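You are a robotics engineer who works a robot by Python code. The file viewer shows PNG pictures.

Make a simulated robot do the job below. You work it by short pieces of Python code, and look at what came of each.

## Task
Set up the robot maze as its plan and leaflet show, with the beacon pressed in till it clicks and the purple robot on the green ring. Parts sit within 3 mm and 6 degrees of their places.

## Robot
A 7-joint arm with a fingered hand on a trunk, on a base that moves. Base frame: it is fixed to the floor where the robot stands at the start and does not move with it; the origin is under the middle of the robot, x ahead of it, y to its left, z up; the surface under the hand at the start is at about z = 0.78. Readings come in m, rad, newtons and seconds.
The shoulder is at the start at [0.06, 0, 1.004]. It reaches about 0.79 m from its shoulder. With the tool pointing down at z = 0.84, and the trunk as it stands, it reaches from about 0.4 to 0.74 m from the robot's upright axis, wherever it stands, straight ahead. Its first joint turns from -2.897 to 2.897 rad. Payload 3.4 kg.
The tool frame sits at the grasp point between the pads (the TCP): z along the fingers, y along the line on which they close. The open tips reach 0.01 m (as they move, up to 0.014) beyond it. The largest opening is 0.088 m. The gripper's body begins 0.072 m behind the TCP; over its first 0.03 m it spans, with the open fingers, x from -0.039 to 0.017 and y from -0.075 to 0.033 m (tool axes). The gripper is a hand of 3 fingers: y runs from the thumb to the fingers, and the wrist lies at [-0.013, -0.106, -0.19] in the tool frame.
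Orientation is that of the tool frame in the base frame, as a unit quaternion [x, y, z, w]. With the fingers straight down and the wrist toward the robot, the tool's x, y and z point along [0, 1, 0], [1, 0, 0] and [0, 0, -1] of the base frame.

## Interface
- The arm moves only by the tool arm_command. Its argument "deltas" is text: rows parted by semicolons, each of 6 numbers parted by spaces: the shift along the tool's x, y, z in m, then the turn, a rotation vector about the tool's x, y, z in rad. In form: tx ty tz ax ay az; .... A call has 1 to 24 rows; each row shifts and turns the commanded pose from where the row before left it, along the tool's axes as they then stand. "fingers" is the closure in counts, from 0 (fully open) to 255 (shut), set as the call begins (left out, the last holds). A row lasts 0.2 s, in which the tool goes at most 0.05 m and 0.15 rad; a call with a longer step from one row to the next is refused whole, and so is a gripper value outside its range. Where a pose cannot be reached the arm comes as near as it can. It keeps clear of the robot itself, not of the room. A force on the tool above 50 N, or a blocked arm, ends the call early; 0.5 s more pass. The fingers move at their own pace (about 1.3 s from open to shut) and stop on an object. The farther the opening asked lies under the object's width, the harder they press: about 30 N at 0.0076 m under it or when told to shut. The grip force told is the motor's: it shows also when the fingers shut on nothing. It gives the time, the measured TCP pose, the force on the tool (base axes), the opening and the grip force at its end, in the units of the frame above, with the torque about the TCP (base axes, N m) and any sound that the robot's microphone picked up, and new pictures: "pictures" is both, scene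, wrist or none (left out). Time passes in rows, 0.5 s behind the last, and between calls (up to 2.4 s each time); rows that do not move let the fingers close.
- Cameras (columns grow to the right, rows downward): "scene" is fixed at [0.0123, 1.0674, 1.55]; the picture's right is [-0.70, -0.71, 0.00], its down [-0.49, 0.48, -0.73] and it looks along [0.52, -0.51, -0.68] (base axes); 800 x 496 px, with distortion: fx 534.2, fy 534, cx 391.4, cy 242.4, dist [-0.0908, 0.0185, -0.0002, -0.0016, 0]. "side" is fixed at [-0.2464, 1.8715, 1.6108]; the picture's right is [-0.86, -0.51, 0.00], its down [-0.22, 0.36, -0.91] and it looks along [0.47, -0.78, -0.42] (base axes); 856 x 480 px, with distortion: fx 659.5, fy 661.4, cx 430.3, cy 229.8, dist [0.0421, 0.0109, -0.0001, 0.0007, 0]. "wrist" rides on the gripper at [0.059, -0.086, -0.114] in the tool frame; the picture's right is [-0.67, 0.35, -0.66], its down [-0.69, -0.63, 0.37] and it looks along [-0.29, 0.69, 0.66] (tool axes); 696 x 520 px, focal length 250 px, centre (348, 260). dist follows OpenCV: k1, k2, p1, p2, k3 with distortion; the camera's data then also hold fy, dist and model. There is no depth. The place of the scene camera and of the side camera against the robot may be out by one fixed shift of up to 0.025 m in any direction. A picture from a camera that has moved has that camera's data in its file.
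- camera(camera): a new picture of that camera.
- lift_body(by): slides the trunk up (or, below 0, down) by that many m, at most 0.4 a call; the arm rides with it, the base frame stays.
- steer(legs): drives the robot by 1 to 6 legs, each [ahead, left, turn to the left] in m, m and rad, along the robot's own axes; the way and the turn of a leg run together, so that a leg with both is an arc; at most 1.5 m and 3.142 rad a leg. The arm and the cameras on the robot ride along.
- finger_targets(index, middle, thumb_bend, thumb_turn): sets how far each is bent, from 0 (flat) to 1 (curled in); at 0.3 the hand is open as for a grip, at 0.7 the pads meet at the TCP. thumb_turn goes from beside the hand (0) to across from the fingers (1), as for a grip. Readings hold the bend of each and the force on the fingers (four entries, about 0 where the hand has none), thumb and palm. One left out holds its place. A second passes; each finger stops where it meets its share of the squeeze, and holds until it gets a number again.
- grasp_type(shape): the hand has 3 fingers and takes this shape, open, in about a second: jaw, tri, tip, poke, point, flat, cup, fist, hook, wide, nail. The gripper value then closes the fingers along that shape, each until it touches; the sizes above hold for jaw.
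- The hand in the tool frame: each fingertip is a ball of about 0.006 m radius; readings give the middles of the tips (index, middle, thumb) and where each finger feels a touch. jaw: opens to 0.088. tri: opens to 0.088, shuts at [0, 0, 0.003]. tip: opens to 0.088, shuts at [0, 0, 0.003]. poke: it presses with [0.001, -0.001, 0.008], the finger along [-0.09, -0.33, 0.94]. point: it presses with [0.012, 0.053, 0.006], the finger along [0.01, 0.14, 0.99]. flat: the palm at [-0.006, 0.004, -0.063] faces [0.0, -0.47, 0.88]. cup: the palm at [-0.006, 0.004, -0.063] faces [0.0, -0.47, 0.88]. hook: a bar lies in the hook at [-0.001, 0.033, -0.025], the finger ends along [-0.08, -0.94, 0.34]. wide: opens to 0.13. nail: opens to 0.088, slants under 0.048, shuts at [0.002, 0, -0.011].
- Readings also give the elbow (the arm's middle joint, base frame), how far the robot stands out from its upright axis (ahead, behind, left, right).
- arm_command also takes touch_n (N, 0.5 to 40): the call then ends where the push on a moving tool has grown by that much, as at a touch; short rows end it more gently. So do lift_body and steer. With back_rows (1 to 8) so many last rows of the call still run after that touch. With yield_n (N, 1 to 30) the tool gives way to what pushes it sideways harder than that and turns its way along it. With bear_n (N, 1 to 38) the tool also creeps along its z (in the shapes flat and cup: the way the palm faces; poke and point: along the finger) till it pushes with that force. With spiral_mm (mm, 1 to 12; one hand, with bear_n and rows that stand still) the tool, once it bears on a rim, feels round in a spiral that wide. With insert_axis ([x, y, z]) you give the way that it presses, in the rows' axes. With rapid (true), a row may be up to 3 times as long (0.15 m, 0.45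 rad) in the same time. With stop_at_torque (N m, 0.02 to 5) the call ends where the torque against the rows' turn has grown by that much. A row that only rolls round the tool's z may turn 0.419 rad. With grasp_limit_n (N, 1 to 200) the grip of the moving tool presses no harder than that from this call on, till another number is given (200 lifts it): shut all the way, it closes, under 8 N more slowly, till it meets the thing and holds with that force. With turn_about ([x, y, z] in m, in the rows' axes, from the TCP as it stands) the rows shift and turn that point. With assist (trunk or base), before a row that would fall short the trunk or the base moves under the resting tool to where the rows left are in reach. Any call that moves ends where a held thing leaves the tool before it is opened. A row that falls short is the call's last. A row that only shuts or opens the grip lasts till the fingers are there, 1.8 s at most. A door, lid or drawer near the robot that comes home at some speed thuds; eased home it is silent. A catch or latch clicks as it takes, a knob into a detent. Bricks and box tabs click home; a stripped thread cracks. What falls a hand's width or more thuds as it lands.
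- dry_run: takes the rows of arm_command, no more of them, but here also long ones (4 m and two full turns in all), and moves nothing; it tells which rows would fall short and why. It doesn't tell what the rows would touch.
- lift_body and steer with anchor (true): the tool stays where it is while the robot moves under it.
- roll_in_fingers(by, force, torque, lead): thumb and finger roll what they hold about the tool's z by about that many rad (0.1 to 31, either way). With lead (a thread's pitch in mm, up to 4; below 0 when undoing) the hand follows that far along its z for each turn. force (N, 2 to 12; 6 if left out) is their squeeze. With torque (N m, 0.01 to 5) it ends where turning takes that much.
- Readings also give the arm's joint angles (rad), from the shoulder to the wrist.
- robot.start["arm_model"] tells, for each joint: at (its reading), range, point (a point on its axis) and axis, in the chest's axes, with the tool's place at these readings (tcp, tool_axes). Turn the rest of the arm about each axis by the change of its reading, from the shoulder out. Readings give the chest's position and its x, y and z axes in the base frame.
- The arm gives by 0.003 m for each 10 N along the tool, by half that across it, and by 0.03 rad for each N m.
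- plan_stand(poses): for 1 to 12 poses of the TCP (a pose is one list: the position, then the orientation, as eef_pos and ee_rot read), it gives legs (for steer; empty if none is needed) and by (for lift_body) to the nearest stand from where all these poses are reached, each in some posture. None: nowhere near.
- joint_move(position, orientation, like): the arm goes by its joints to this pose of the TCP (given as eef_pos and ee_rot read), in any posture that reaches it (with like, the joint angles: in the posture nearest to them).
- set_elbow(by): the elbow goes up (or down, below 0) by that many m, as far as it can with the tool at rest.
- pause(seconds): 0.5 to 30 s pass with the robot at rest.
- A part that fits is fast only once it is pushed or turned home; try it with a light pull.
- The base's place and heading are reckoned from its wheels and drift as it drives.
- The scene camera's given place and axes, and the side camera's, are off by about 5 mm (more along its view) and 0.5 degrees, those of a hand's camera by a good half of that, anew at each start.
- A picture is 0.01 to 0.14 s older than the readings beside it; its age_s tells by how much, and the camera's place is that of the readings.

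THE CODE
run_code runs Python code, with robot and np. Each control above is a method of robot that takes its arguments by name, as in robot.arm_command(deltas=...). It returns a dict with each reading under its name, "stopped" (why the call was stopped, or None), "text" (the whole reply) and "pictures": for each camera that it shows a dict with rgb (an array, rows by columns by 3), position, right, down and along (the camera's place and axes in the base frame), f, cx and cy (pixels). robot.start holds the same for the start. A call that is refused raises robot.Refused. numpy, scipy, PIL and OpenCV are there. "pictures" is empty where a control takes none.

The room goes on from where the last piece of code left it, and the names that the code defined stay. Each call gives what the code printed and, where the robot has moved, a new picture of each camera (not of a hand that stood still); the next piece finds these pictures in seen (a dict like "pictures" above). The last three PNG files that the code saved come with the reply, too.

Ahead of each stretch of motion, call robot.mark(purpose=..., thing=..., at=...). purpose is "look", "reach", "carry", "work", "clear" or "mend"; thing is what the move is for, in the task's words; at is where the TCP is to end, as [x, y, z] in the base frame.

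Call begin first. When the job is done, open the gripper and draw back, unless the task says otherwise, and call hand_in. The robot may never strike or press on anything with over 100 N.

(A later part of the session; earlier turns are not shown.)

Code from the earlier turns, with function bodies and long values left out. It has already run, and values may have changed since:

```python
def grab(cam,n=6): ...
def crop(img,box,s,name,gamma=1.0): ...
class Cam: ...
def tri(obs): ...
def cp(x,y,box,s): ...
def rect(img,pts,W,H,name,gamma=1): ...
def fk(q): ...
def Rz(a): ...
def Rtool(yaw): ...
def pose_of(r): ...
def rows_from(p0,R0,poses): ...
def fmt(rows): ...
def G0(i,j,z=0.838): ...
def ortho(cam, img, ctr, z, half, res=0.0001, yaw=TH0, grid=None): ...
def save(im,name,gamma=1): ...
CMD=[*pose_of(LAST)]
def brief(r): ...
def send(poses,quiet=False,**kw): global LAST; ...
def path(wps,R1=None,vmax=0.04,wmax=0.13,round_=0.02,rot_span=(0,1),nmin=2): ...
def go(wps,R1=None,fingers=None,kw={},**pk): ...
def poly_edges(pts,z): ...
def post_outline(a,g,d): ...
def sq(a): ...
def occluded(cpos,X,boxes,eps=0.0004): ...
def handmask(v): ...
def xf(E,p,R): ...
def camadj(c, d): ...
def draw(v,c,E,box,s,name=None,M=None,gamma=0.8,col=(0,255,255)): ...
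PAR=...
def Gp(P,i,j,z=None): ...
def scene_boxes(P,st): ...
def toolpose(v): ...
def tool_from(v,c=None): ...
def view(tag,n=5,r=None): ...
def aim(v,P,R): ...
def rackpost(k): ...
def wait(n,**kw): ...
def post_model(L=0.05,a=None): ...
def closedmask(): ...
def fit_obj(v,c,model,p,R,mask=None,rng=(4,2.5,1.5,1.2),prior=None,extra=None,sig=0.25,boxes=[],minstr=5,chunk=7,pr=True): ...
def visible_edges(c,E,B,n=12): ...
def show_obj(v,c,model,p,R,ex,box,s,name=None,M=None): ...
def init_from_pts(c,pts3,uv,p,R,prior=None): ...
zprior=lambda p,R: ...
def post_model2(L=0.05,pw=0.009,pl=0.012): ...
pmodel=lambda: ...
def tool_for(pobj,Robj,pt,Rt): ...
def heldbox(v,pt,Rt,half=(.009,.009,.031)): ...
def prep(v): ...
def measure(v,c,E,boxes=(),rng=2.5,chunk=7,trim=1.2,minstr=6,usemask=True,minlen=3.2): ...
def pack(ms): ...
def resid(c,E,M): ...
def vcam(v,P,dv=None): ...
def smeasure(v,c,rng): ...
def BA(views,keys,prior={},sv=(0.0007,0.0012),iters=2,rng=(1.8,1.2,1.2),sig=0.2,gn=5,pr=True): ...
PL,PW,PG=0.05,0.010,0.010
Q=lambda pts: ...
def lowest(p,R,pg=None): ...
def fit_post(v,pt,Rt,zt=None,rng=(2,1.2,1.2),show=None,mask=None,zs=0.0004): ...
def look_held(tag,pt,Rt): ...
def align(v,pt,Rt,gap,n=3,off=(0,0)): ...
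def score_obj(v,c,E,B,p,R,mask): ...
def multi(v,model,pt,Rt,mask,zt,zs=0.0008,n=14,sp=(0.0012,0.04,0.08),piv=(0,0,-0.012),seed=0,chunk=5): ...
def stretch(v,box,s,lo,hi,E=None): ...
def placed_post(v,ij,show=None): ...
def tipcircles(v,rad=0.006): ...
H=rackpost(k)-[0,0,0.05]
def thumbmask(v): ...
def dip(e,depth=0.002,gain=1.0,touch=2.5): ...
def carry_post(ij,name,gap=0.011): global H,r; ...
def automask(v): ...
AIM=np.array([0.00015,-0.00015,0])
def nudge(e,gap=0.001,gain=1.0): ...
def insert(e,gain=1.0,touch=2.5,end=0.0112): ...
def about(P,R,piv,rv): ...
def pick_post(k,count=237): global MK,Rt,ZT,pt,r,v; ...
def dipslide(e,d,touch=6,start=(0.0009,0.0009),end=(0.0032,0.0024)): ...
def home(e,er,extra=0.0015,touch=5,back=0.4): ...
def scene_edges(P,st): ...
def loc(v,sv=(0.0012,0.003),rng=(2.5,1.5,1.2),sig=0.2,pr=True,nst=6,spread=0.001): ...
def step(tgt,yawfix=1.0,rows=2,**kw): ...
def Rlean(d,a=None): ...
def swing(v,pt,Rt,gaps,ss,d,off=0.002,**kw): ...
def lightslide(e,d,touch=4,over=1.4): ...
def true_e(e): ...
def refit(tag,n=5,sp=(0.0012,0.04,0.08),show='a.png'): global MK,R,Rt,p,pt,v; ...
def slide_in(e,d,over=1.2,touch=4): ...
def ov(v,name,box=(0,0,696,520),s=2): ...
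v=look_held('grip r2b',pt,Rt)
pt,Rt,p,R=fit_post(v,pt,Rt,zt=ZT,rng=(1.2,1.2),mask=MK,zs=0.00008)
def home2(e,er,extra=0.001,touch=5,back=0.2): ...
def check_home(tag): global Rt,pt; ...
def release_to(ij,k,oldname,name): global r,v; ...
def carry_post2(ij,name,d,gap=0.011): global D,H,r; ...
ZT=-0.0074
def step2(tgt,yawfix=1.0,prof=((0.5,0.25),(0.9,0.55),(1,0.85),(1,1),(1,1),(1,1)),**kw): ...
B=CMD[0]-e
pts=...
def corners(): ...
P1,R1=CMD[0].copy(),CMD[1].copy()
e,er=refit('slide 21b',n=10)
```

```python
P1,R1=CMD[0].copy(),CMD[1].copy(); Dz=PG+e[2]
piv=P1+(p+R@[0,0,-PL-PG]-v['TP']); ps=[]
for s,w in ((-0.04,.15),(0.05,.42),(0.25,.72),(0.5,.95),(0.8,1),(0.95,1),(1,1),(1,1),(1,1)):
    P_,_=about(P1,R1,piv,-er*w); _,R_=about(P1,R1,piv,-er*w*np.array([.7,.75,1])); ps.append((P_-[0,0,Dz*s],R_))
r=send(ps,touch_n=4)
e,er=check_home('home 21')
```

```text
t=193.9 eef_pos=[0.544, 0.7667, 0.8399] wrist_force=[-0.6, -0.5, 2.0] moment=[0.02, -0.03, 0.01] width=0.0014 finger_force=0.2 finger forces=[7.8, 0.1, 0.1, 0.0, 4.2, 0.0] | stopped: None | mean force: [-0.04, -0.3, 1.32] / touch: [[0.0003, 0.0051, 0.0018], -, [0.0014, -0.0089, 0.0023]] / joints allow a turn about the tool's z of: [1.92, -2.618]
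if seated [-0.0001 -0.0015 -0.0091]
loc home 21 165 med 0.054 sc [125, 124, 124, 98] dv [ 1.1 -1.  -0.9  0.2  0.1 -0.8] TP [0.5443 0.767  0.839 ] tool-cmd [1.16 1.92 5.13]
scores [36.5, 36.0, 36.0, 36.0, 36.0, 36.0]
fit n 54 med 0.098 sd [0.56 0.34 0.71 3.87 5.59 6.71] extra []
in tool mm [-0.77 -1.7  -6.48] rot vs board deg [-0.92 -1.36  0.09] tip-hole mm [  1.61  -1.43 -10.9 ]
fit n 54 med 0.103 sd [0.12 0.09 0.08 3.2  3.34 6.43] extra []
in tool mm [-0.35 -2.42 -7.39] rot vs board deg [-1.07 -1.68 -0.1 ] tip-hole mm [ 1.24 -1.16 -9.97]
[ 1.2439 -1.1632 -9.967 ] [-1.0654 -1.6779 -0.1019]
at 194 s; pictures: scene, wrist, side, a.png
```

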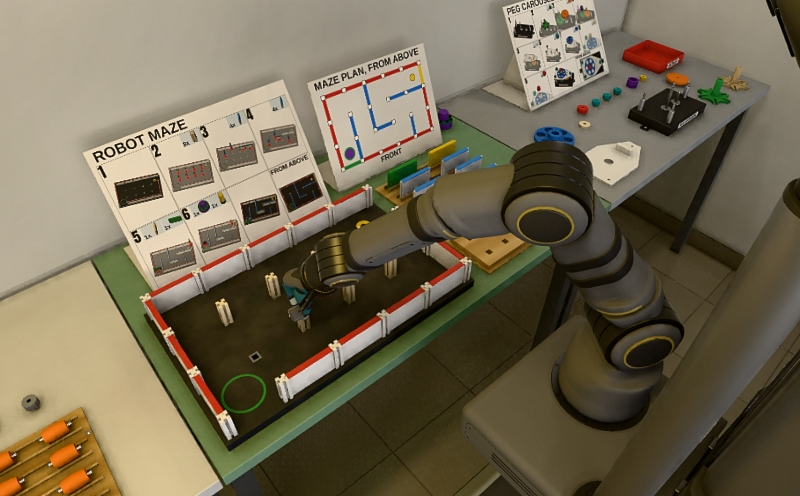

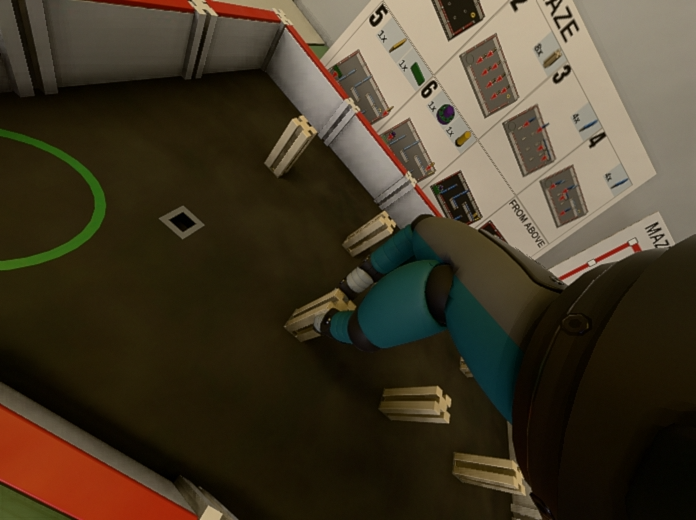

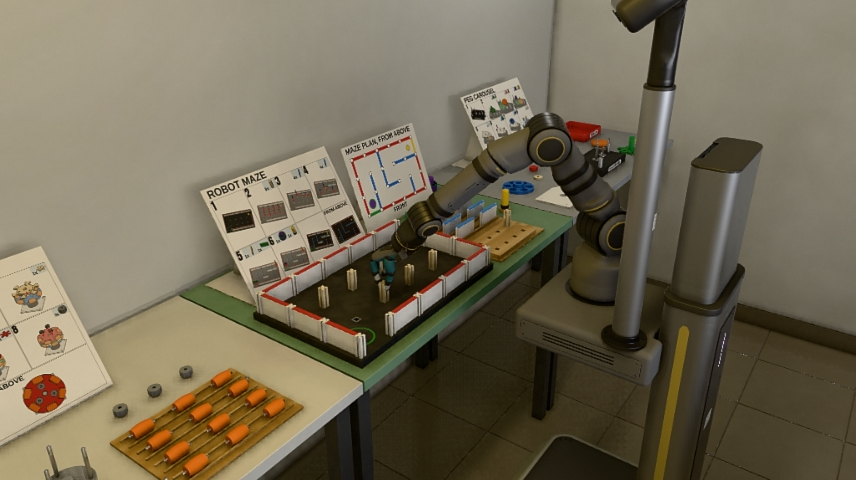

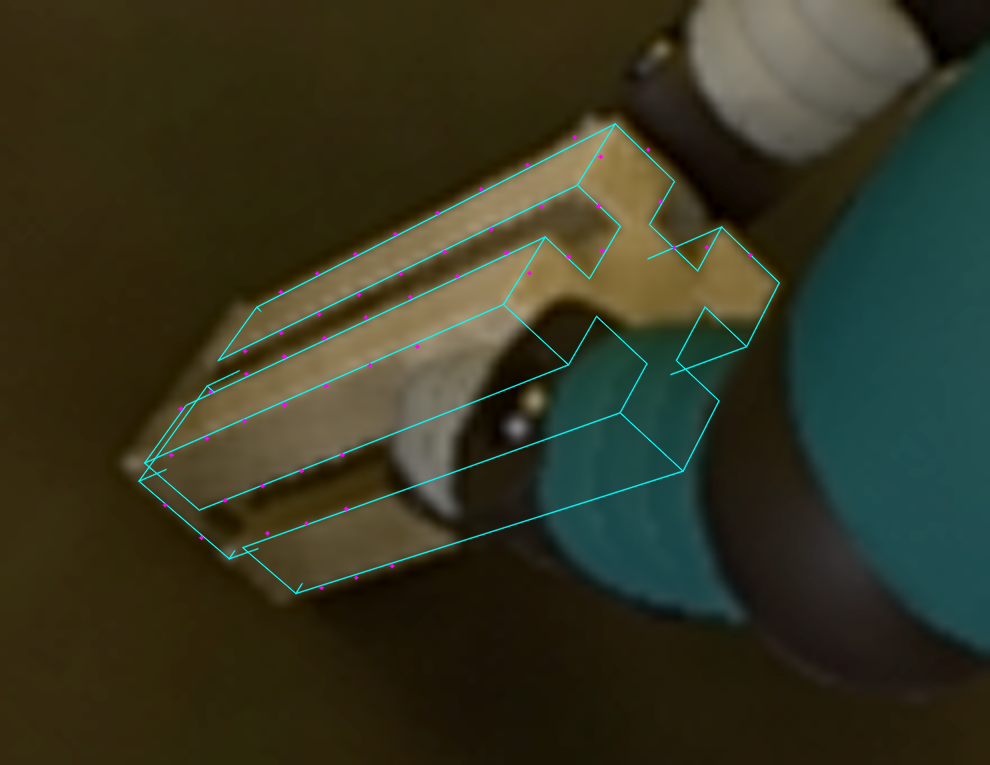

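```python
P1,R1=CMD[0].copy(),CMD[1].copy()
r=send([(P1+[0.0004,-0.0003,-0.0015],R1),(P1+[0.0006,-0.0004,-0.0025],R1),(P1+[0.0006,-0.0004,-0.0025],R1)])
e,er=refit('home 21b',n=3); print(e*1e3,np.degrees(er))
release_to((2,1),3,'seventh post','eighth post')
pick_post(3,count=237)
print(ZT, pt)
```

```text
t=194.6 eef_pos=[0.5436, 0.7678, 0.8385] wrist_force=[1.1, 0.6, 3.9] moment=[0.03, -0.02, 0.02] width=0.0014 finger_force=0.8 finger forces=[8.1, 0.0, 0.0, 0.1, 4.3, 0.0] | stopped: None | touch: [[0.0, 0.0045, 0.0026], -, [0.0012, -0.0085, 0.0029]] / joints allow a turn about the tool's z of: [1.92, -2.618]
loc home 21b 162 med 0.045 sc [126, 126, 126, 98] dv [ 0.9 -1.  -0.9  0.1  0.3 -0.8] TP [0.5443 0.7668 0.8385] tool-cmd [0.48 2.19 7.1 ]
scores [35.6, 35.6, 35.6]
fit n 60 med 0.097 sd [0.65 0.38 0.78 4.77 7.92 6.73] extra []
in tool mm [-1.44 -0.45 -5.68] rot vs board deg [0.63 0.97 0.15] tip-hole mm [  0.31  -0.63 -12.26]
fit n 59 med 0.136 sd [0.12 0.09 0.08 3.73 4.44 6.38] extra []
in tool mm [-0.56 -1.94 -7.39] rot vs board deg [ 0.11  0.03 -0.21] tip-hole mm [ -0.16  -0.29 -10.54]
[ -0.1624  -0.2899 -10.5384] [ 0.1111  0.0251 -0.206 ]
21 0.042
t=202.3 eef_pos=[0.4745, 0.2257, 0.8597] wrist_force=[0.1, -0.4, 0.0] moment=[-0.05, 0.02, 0.02] width=0.0332 finger_force=0.1 finger forces=[0.0, 0.0, 0.1, 0.1, 0.0, 0.0] | stopped: None | joints allow a turn about the tool's z of: [2.967, -1.571]
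loc above r3 58 med 0.120 sc [31, 31, 31, 31] dv [0.5 0.4 1.1 0.7 0.1 2.2] TP [0.4747 0.2247 0.859 ] tool-cmd [ 1.01 -0.16  1.86]
t=203.3 eef_pos=[0.4731, 0.2286, 0.8381] wrist_force=[0.7, -0.2, -0.4] moment=[-0.02, 0.01, 0.0] width=0.0332 finger_force=0.1 finger forces=[0.0, 0.0, 0.0, 0.0, 0.0, 0.1] | stopped: None | joints allow a turn about the tool's z of: [3.142, -1.745]
loc at r3 60 med 0.095 sc [34, 34, 34, 34] dv [ 0.1  0.3  0.1  2.3 -2.7  0.5] TP [0.4725 0.2281 0.8373] tool-cmd [0.89 1.03 2.02]
post in tool [-2.3598  0.2081 -8.846 ]
t=205.2 eef_pos=[0.4735, 0.2281, 0.8386] wrist_force=[0.1, -0.1, -0.4] moment=[-0.01, 0.03, 0.01] width=0.0106 finger_force=7.4 finger forces=[31.6, 0.1, 0.0, 0.0, 12.8, 0.0] | stopped: None | mean force: [0.43, -0.01, 0.02] / touch: [[0.0017, 0.0083, 0.001], -, [0.0005, -0.0058, 0.0014]] / joints allow a turn about the tool's z of: [3.142, -1.745]
[[0.0008, 0.0078, 0.0024], [-0.0067, -0.0017, -0.0494], [0.0013, -0.0088, 0.0012]]
loc grip r3 44 med 0.049 sc [33, 33, 33, 33] dv [ 0.4  0.6  0.8 -1.1 -0.6  0.4] TP [0.4728 0.2276 0.8384] tool-cmd [1.1  1.49 3.05]
scores [36.4, 36.4, 36.4, 36.4, 36.4, 36.4]
in hand [-0.26 -0.37 -8.72] [-3.53 -1.25  2.02]
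-0.009345987951686867 [-0.0003 -0.0004 -0.0087]
at 205 s; pictures: scene, wrist, side, a.png
```

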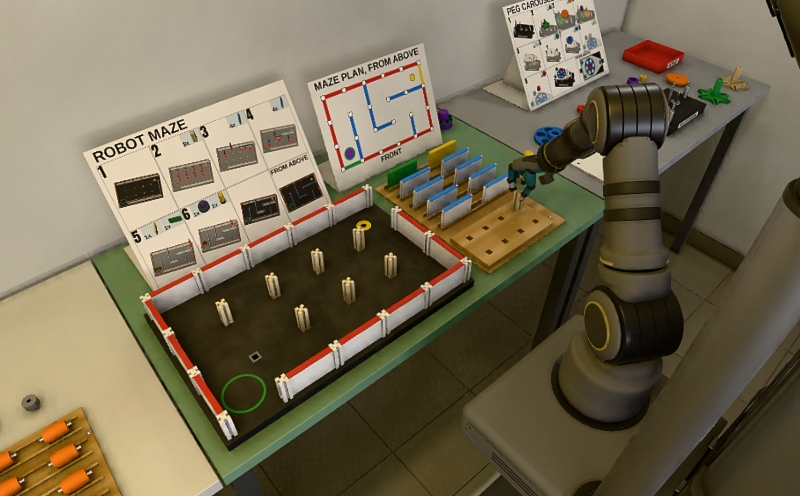

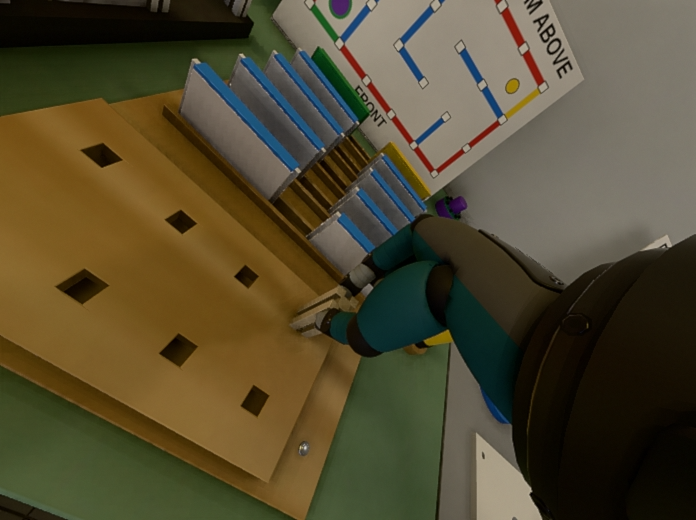

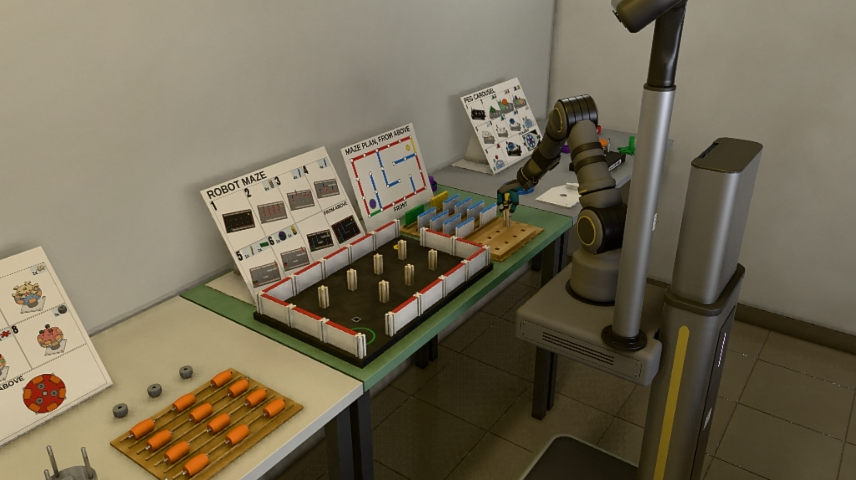

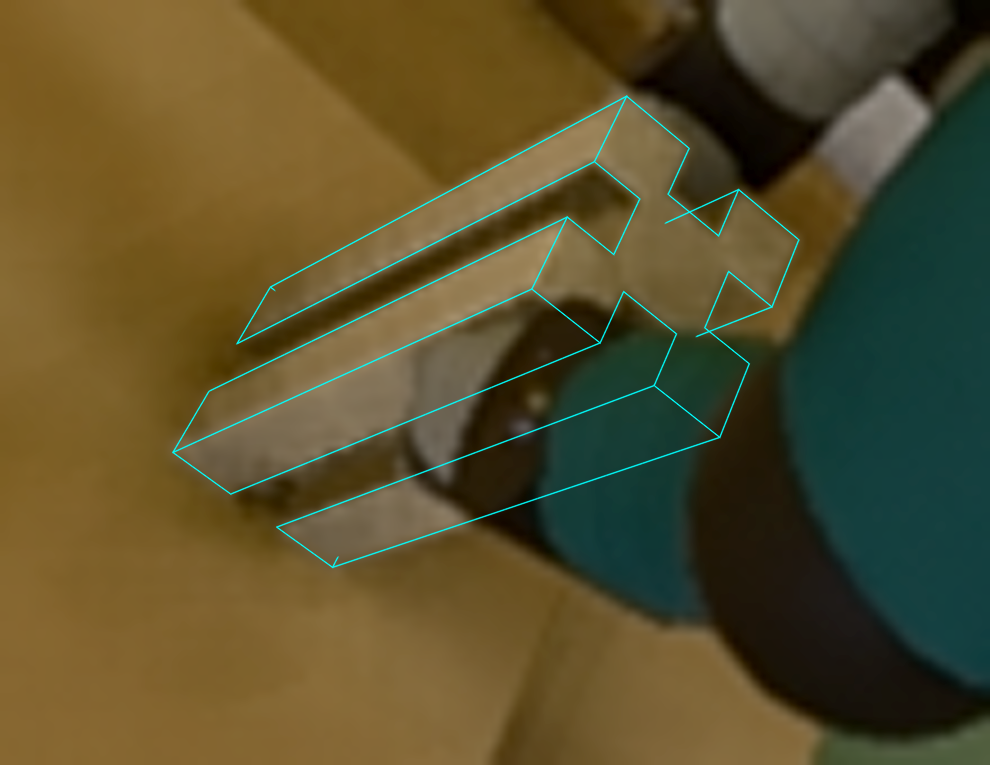

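```python
ZT=-0.0084; LEAN=np.radians(10)
carry_post2((1,1),'eighth post',(1.1,0.85),gap=0.010); D=np.array([1.,1.])
e,er=refit('hover 11',n=24,sp=(0.002,0.06,0.14)); print(e*1e3,np.degrees(er)); print(corners())
```

```text
24
t=211.5 eef_pos=[0.5601, 0.8735, 0.858] wrist_force=[-0.6, 0.4, -0.9] moment=[-0.02, 0.03, 0.02] width=0.0063 finger_force=0.5 finger forces=[35.8, 0.0, 0.0, 0.0, 12.0, 0.1] | stopped: None | touch: [[0.0009, 0.0079, 0.0022], -, [-0.0014, -0.0071, 0.0009]] / joints allow a turn about the tool's z of: [0.349, -1.571]
[[0.0014, 0.0066, 0.0022], [-0.0069, -0.0028, -0.0417], [-0.0006, -0.0072, 0.0017]] [-0.796, 0.906, 0.051, 1.009, -0.534, 1.056, 0.993]
loc hover 11 184 med 0.078 sc [141, 90, 80, 80] dv [-0.7 -0.9  0.4  0.2  0.1 -0.3] TP [0.5603 0.8729 0.8574] tool-cmd [1.45 3.21 5.52]
scores [33.2, 33.2, 33.2, 33.2, 33.2, 33.2]
fit n 63 med 0.130 sd [0.38 0.44 0.65 4.49 5.6  7.26] extra []
in tool mm [-1.75  1.32 -7.61] rot vs board deg [-8.16 14.69  8.48] tip-hole mm [-2.11 -3.67 10.94]
fit n 63 med 0.144 sd [0.12 0.1  0.09 3.73 3.42 7.35] extra []
in tool mm [-1.36  0.65 -8.39] rot vs board deg [-8.37 14.38  8.46] tip-hole mm [-2.25 -3.31 11.71]
[-2.2455 -3.3099 11.7085] [-8.3737 14.3807  8.4596]
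[[ 1.85  2.16  9.75]
 [ 3.5  -7.6  11.21]
 [-7.76  0.9  12.21]
 [-6.11 -8.85 13.67]]
at 212 s; pictures: scene, wrist, side, a.png
```

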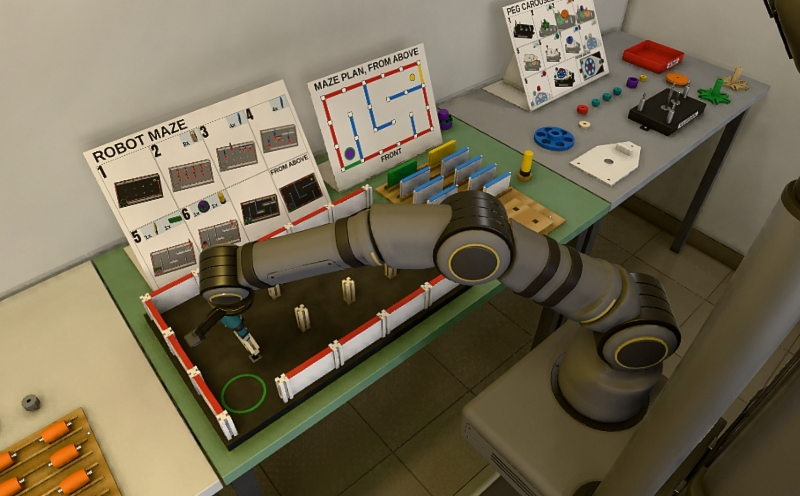

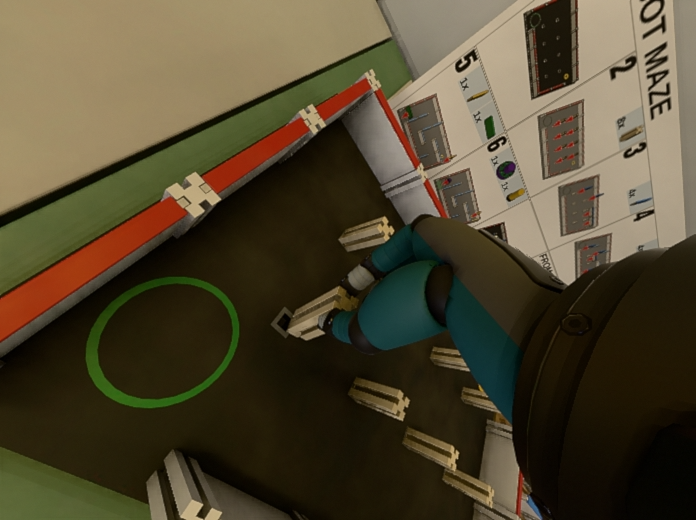

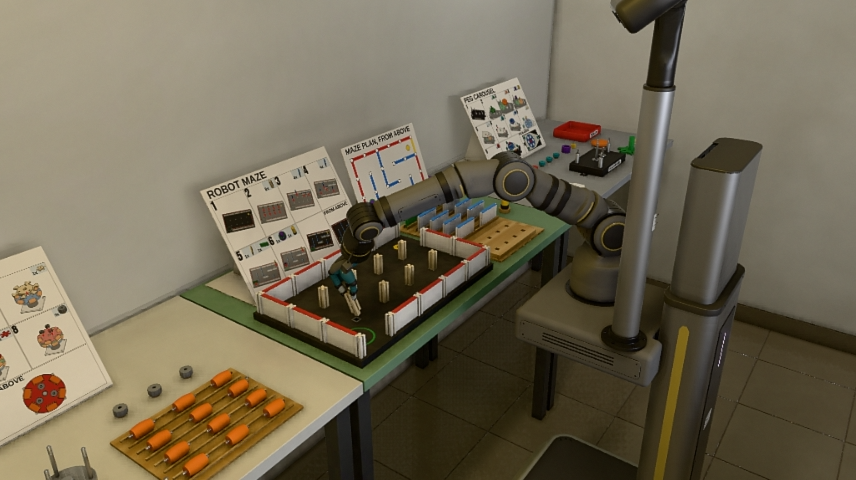

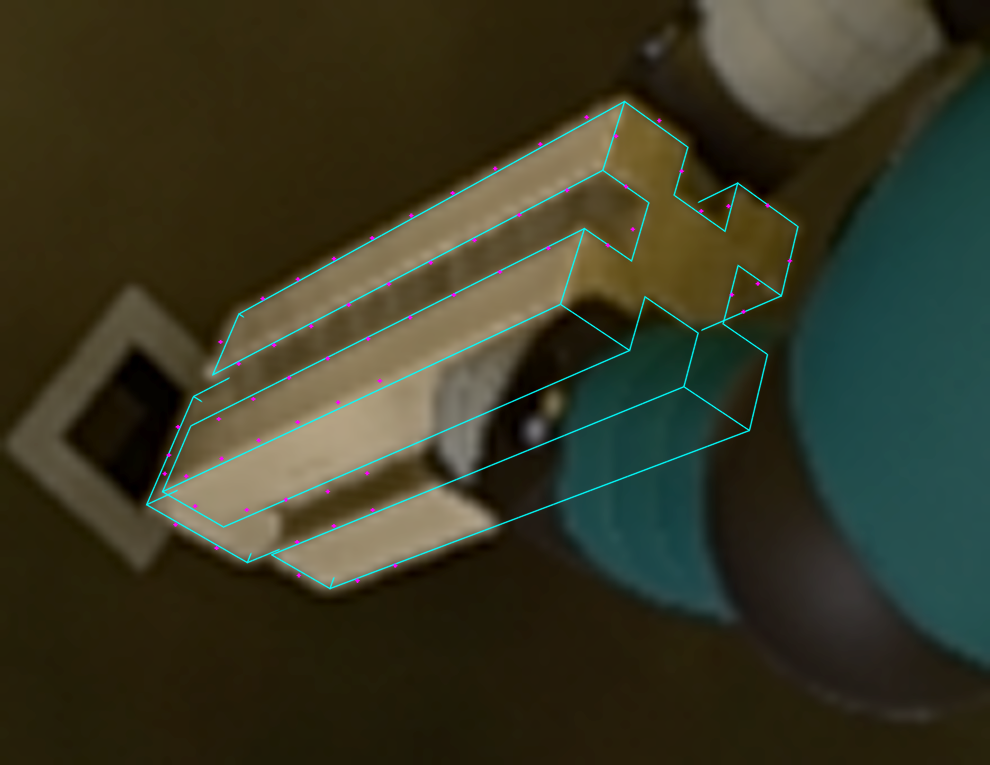

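```python
LEAN=np.radians(11)
r=swing(v,pt,Rt,[0.010,0.007,0.0045,0.0035,0.0035,0.0035],[0.3,0.7,1,1,1,1],D,off=0.0016)
e,er=refit('lean 11',n=10); print(e*1e3,np.degrees(er)); print(corners())
```

```text
t=213.1 eef_pos=[0.5601, 0.8756, 0.8487] wrist_force=[0.0, 0.1, -0.1] moment=[0.0, 0.0, 0.01] width=0.0037 finger_force=0.7 finger forces=[35.6, 0.0, 0.0, 0.0, 12.0, 0.1] | stopped: None | mean force: [0.23, 0.05, -0.12] / touch: [[0.0012, 0.0086, 0.0031], -, [-0.0014, -0.0074, 0.001]] / joints allow a turn about the tool's z of: [0.349, -1.745]
loc lean 11 204 med 0.112 sc [141, 140, 140, 140] dv [-0.7 -1.2  1.2  1.2  4.9 -1.5] TP [0.5599 0.8752 0.8475] tool-cmd [1.74 3.23 3.69]
scores [38.3, 38.3, 38.3, 38.3, 38.3, 38.3]
fit n 61 med 0.096 sd [0.42 0.59 0.72 4.69 6.04 6.89] extra []
in tool mm [-1.51  1.05 -7.68] rot vs board deg [-10.74  11.48  -0.28] tip-hole mm [-0.71 -2.58  1.01]
fit n 61 med 0.114 sd [0.11 0.11 0.08 3.15 3.12 6.6 ] extra []
in tool mm [-1.18  0.43 -8.39] rot vs board deg [-10.93  11.19  -0.49] tip-hole mm [-0.83 -2.18  1.7 ]
[-0.8316 -2.1773  1.6958] [-10.9275  11.1851  -0.4871]
[[ 4.06  2.66 -0.2 ]
 [ 4.16 -7.13  1.84]
 [-5.78  2.93  1.55]
 [-5.68 -6.86  3.6 ]]
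at 213 s; pictures: scene, wrist, side, a.png
```

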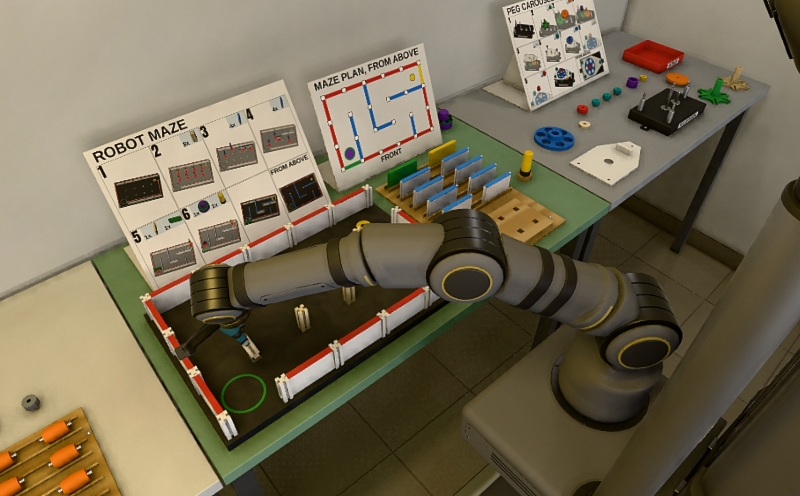

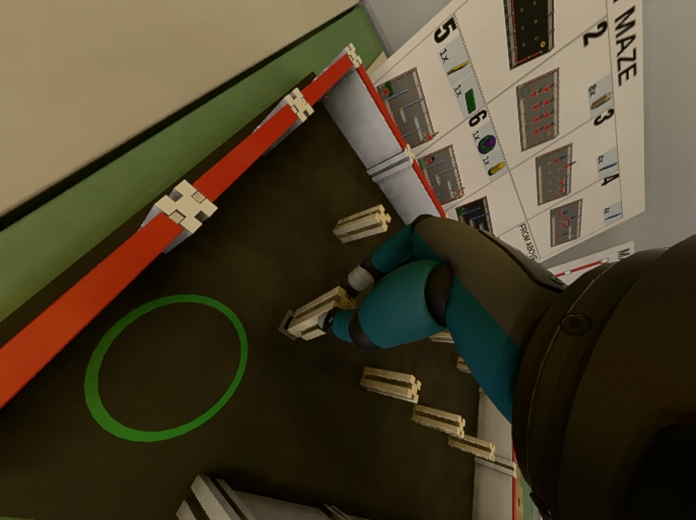

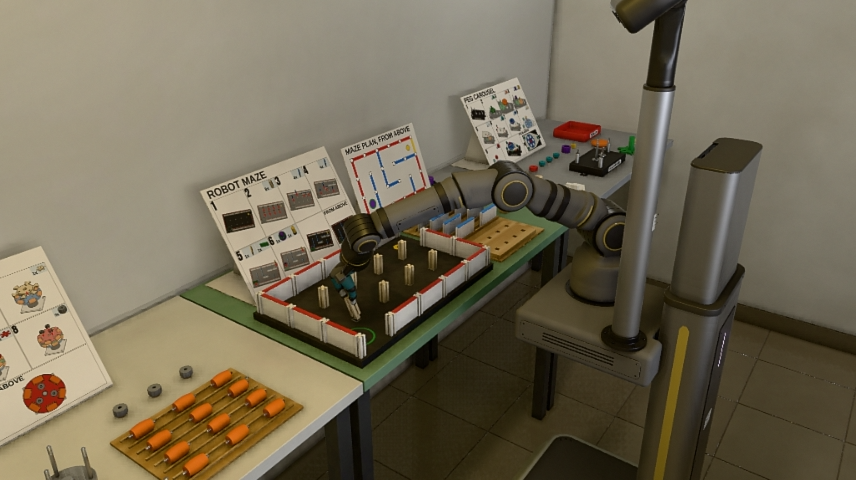

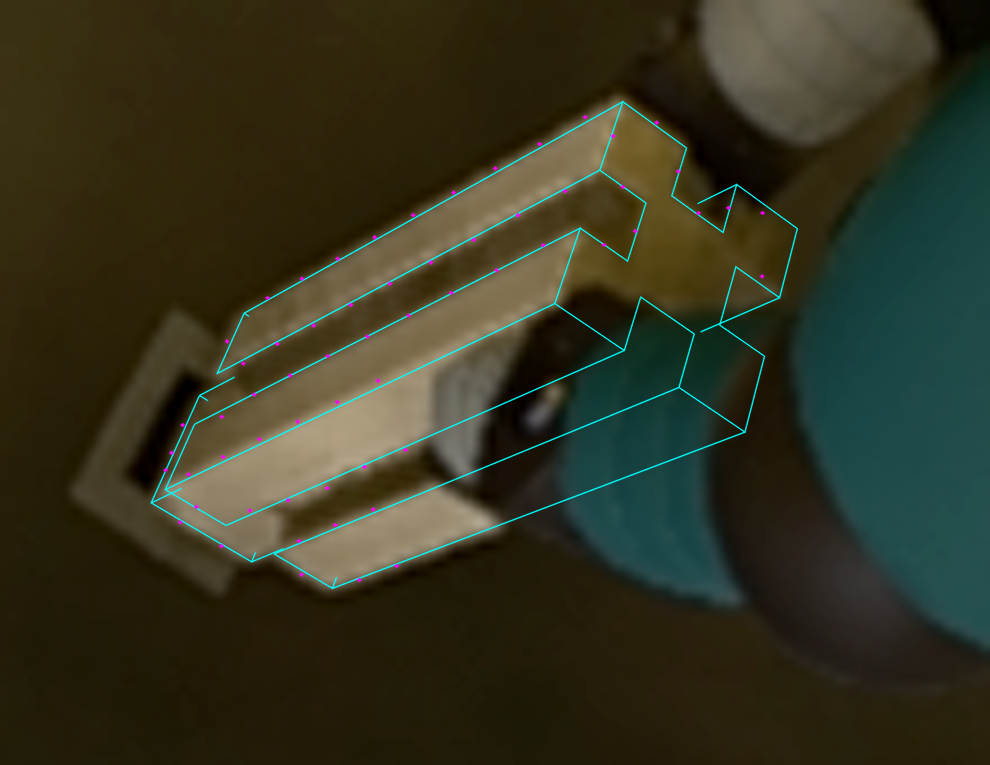

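```python
e,er=refit('lean 11b',n=3); print(e*1e3,np.degrees(er)); print(corners())
c=vcam(v,PAR); hole=xf(poly_edges(sq(0.0106),0),H,Rz(PAR['bth']))
E,_=scene_edges(PAR,v['st']); draw(v,c,E,(260,290,330,355),12,'b.png');
```

```text
loc lean 11b 207 med 0.114 sc [141, 141, 140, 140] dv [-0.6 -1.2  1.2  1.1  4.6 -1.6] TP [0.5598 0.8752 0.8476] tool-cmd [1.71 3.23 3.76]
scores [38.5, 38.5, 38.5]
fit n 61 med 0.101 sd [0.42 0.59 0.72 4.68 6.02 6.87] extra []
in tool mm [-1.51  1.04 -7.7 ] rot vs board deg [-10.73  11.5   -0.28] tip-hole mm [-0.76 -2.56  1.1 ]
fit n 61 med 0.112 sd [0.11 0.11 0.08 3.15 3.12 6.61] extra []
in tool mm [-1.18  0.44 -8.39] rot vs board deg [-10.91  11.21  -0.47] tip-hole mm [-0.88 -2.17  1.77]
[-0.8841 -2.1681  1.7672] [-10.9114  11.2109  -0.4672]
[[ 4.    2.67 -0.13]
 [ 4.11 -7.12  1.91]
 [-5.84  2.93  1.63]
 [-5.73 -6.86  3.67]]
at 213 s; pictures: a.png, b.png
```

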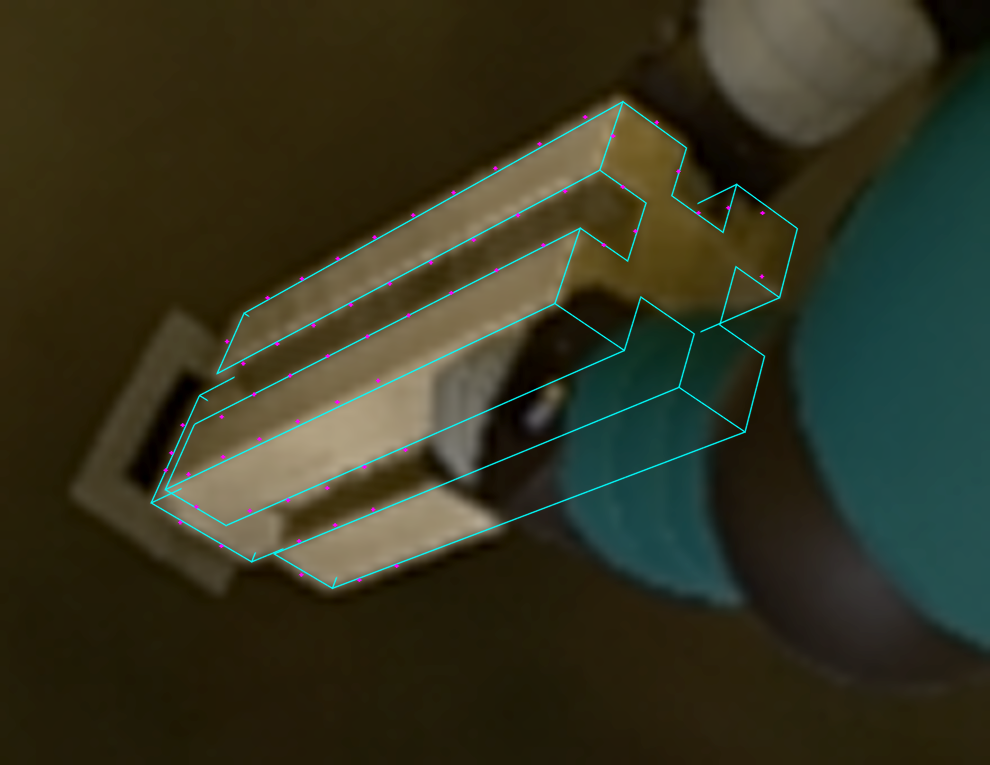

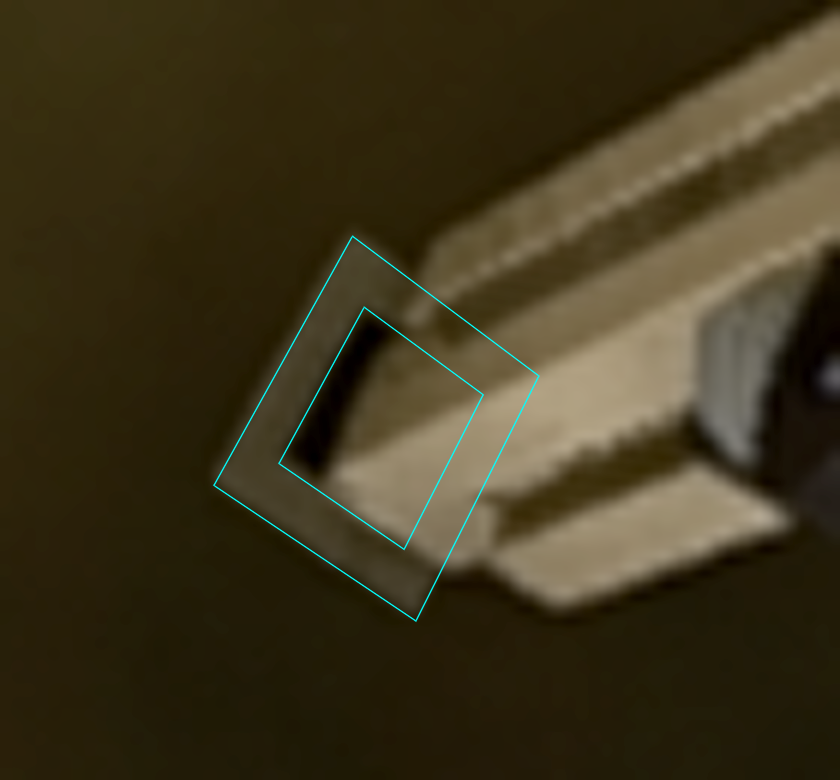

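```python
B=CMD[0]-e; R1=CMD[1].copy()
pts=[(-1.0,-1.9,0.8),(-0.3,-0.6,0.7),(1.1,1.0,0.6),(1.1,1.0,0.2),(0.9,0.8,-1.2),(0.6,0.5,-2.6),(0.6,0.5,-2.6),(0.6,0.5,-2.6),(0.6,0.5,-2.6)]
r=send([(B+np.array(q)*1e-3,R1) for q in pts],touch_n=4)
e,er=refit('slide 11',n=10); print(e*1e3,np.degrees(er)); print(corners())
```

```text
t=215.1 eef_pos=[0.5598, 0.8776, 0.8457] wrist_force=[-0.5, 1.1, -0.2] moment=[-0.01, 0.03, -0.03] width=0.0038 finger_force=0.1 finger forces=[35.6, 0.1, 0.0, 0.0, 12.1, 0.0] | stopped: None | mean force: [-0.05, -0.13, 0.14] / touch: [[0.0012, 0.0083, 0.0021], -, [-0.0008, -0.0067, 0.0006]] / joints allow a turn about the tool's z of: [0.349, -1.745]
loc slide 11 203 med 0.103 sc [138, 138, 137, 137] dv [-1.  -1.2  0.7  3.8  4.1 -0.3] TP [0.5618 0.8769 0.8437] tool-cmd [2.14 2.29 4.28]
scores [35.9, 35.5, 35.5, 35.5, 35.5, 35.5]
fit n 62 med 0.104 sd [0.4  0.57 0.68 4.87 5.83 6.99] extra []
in tool mm [-1.5   1.2  -7.58] rot vs board deg [-11.1   11.89  -0.22] tip-hole mm [ 0.9  -1.25 -2.73]
fit n 62 med 0.124 sd [0.11 0.11 0.08 3.49 3.24 6.89] extra []
in tool mm [-1.1   0.5  -8.39] rot vs board deg [-11.33  11.56  -0.37] tip-hole mm [ 0.76 -0.81 -1.95]
[ 0.7584 -0.807  -1.9466] [-11.3265  11.5634  -0.3689]
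[[ 5.51  4.15 -3.91]
 [ 5.64 -5.62 -1.8 ]
 [-4.32  4.41 -2.09]
 [-4.19 -5.36  0.02]]
at 215 s; pictures: scene, wrist, side, a.png
```

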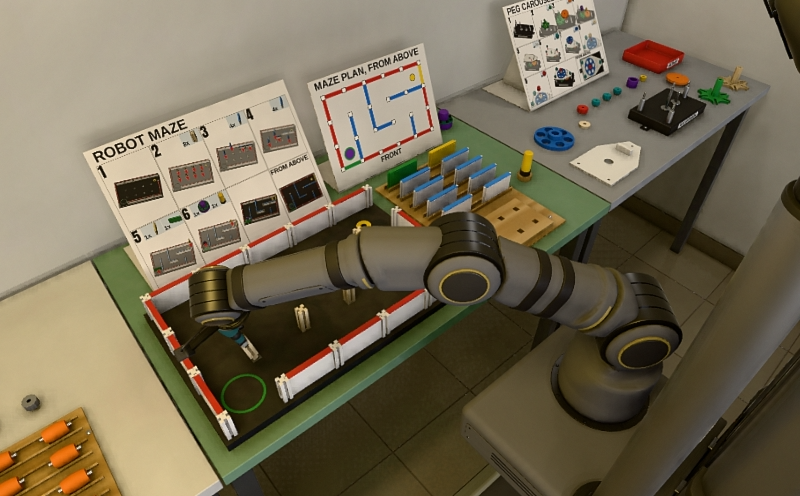

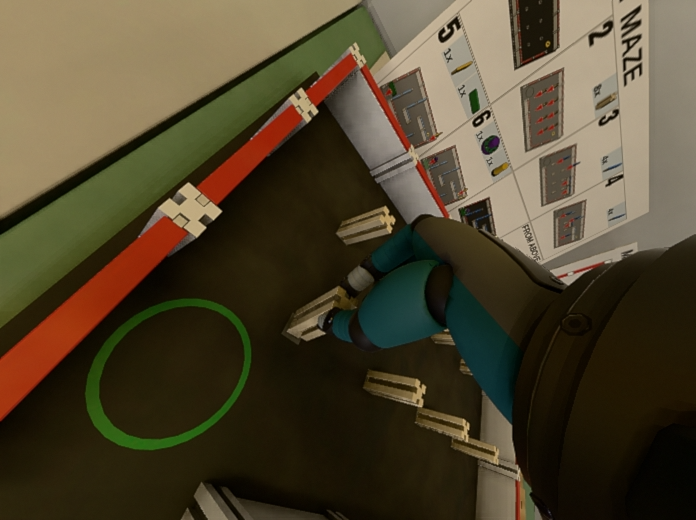

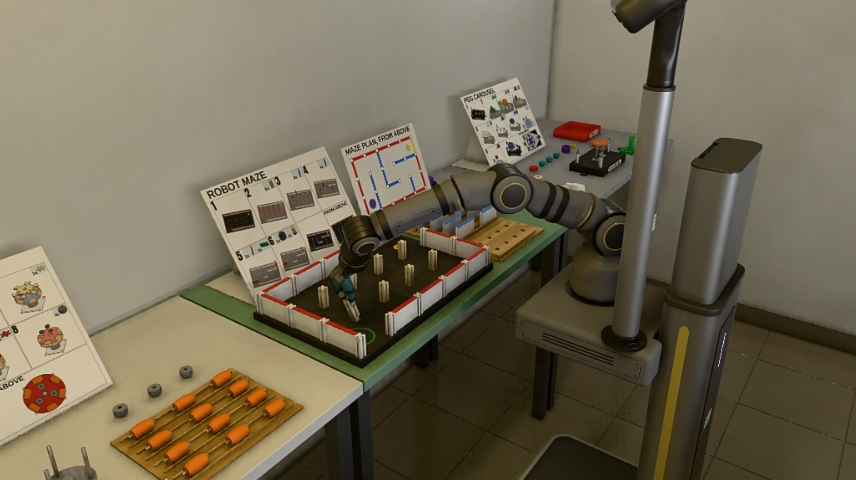

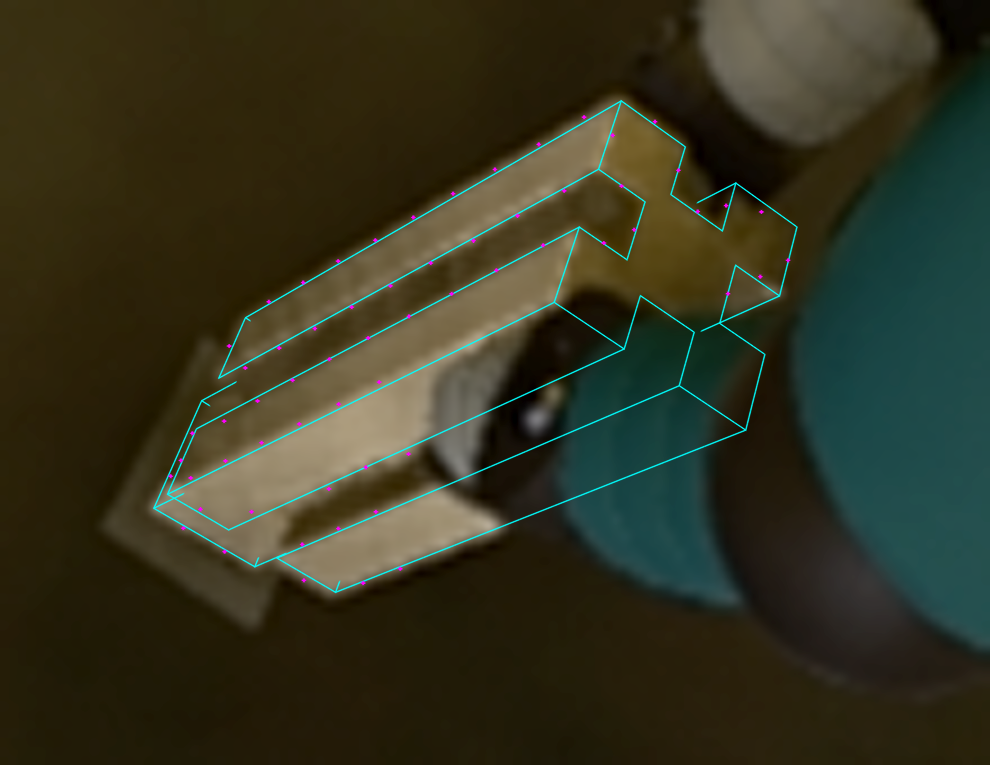

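```python
P1,R1=CMD[0].copy(),CMD[1].copy(); Dz=PG+e[2]+0.0026
piv=P1+(p+R@[0,0,-PL-PG]-v['TP']); ps=[]
for s,w in ((0.12,0),(0.2,.1),(0.28,.4),(0.42,.75),(0.62,1),(0.85,1),(0.96,1),(1,1),(1,1),(1,1)):
    P_,_=about(P1,R1,piv,-er*w); _,R_=about(P1,R1,piv,-er*w*np.array([.9,.9,1])); ps.append((P_-[0,0,Dz*s]+np.array([-0.0005,-0.0005,0])*w,R_))
r=send(ps,touch_n=4.5)
e,er=check_home('home 11')
```

```text
t=217.3 eef_pos=[0.549, 0.8673, 0.8382] wrist_force=[1.3, 0.2, 2.3] moment=[-0.01, -0.05, -0.01] width=0.0039 finger_force=0.9 finger forces=[36.2, 0.1, 0.1, 0.1, 12.4, 0.0] | stopped: None | mean force: [1.14, 1.05, 2.35] / touch: [[0.0009, 0.0084, 0.0023], -, [-0.0011, -0.0071, 0.0014]] / joints allow a turn about the tool's z of: [0.873, -2.269]
if seated [ 0.0002  0.0003 -0.0093]
loc home 11 177 med 0.078 sc [123, 123, 123, 123] dv [ 1.4 -0.2 -1.4 -2.1 -2.7 -1.5] TP [0.5496 0.8661 0.8386] tool-cmd [0.79 1.98 7.47]
scores [38.3, 36.3, 36.3, 36.3, 36.3, 36.3]
fit n 59 med 0.071 sd [0.47 0.41 0.61 4.66 4.94 7.28] extra []
in tool mm [-1.34  0.3  -8.15] rot vs board deg [-0.11 -1.53 -0.66] tip-hole mm [ 0.48 -1.76 -9.62]
fit n 58 med 0.073 sd [0.12 0.11 0.08 3.56 3.08 7.08] extra []
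in tool mm [-1.22  0.08 -8.4 ] rot vs board deg [-0.17 -1.62 -0.63] tip-hole mm [ 0.39 -1.66 -9.37]
[ 0.3895 -1.6644 -9.3662] [-0.1713 -1.6214 -0.6338]
at 217 s; pictures: scene, wrist, side, a.png
```

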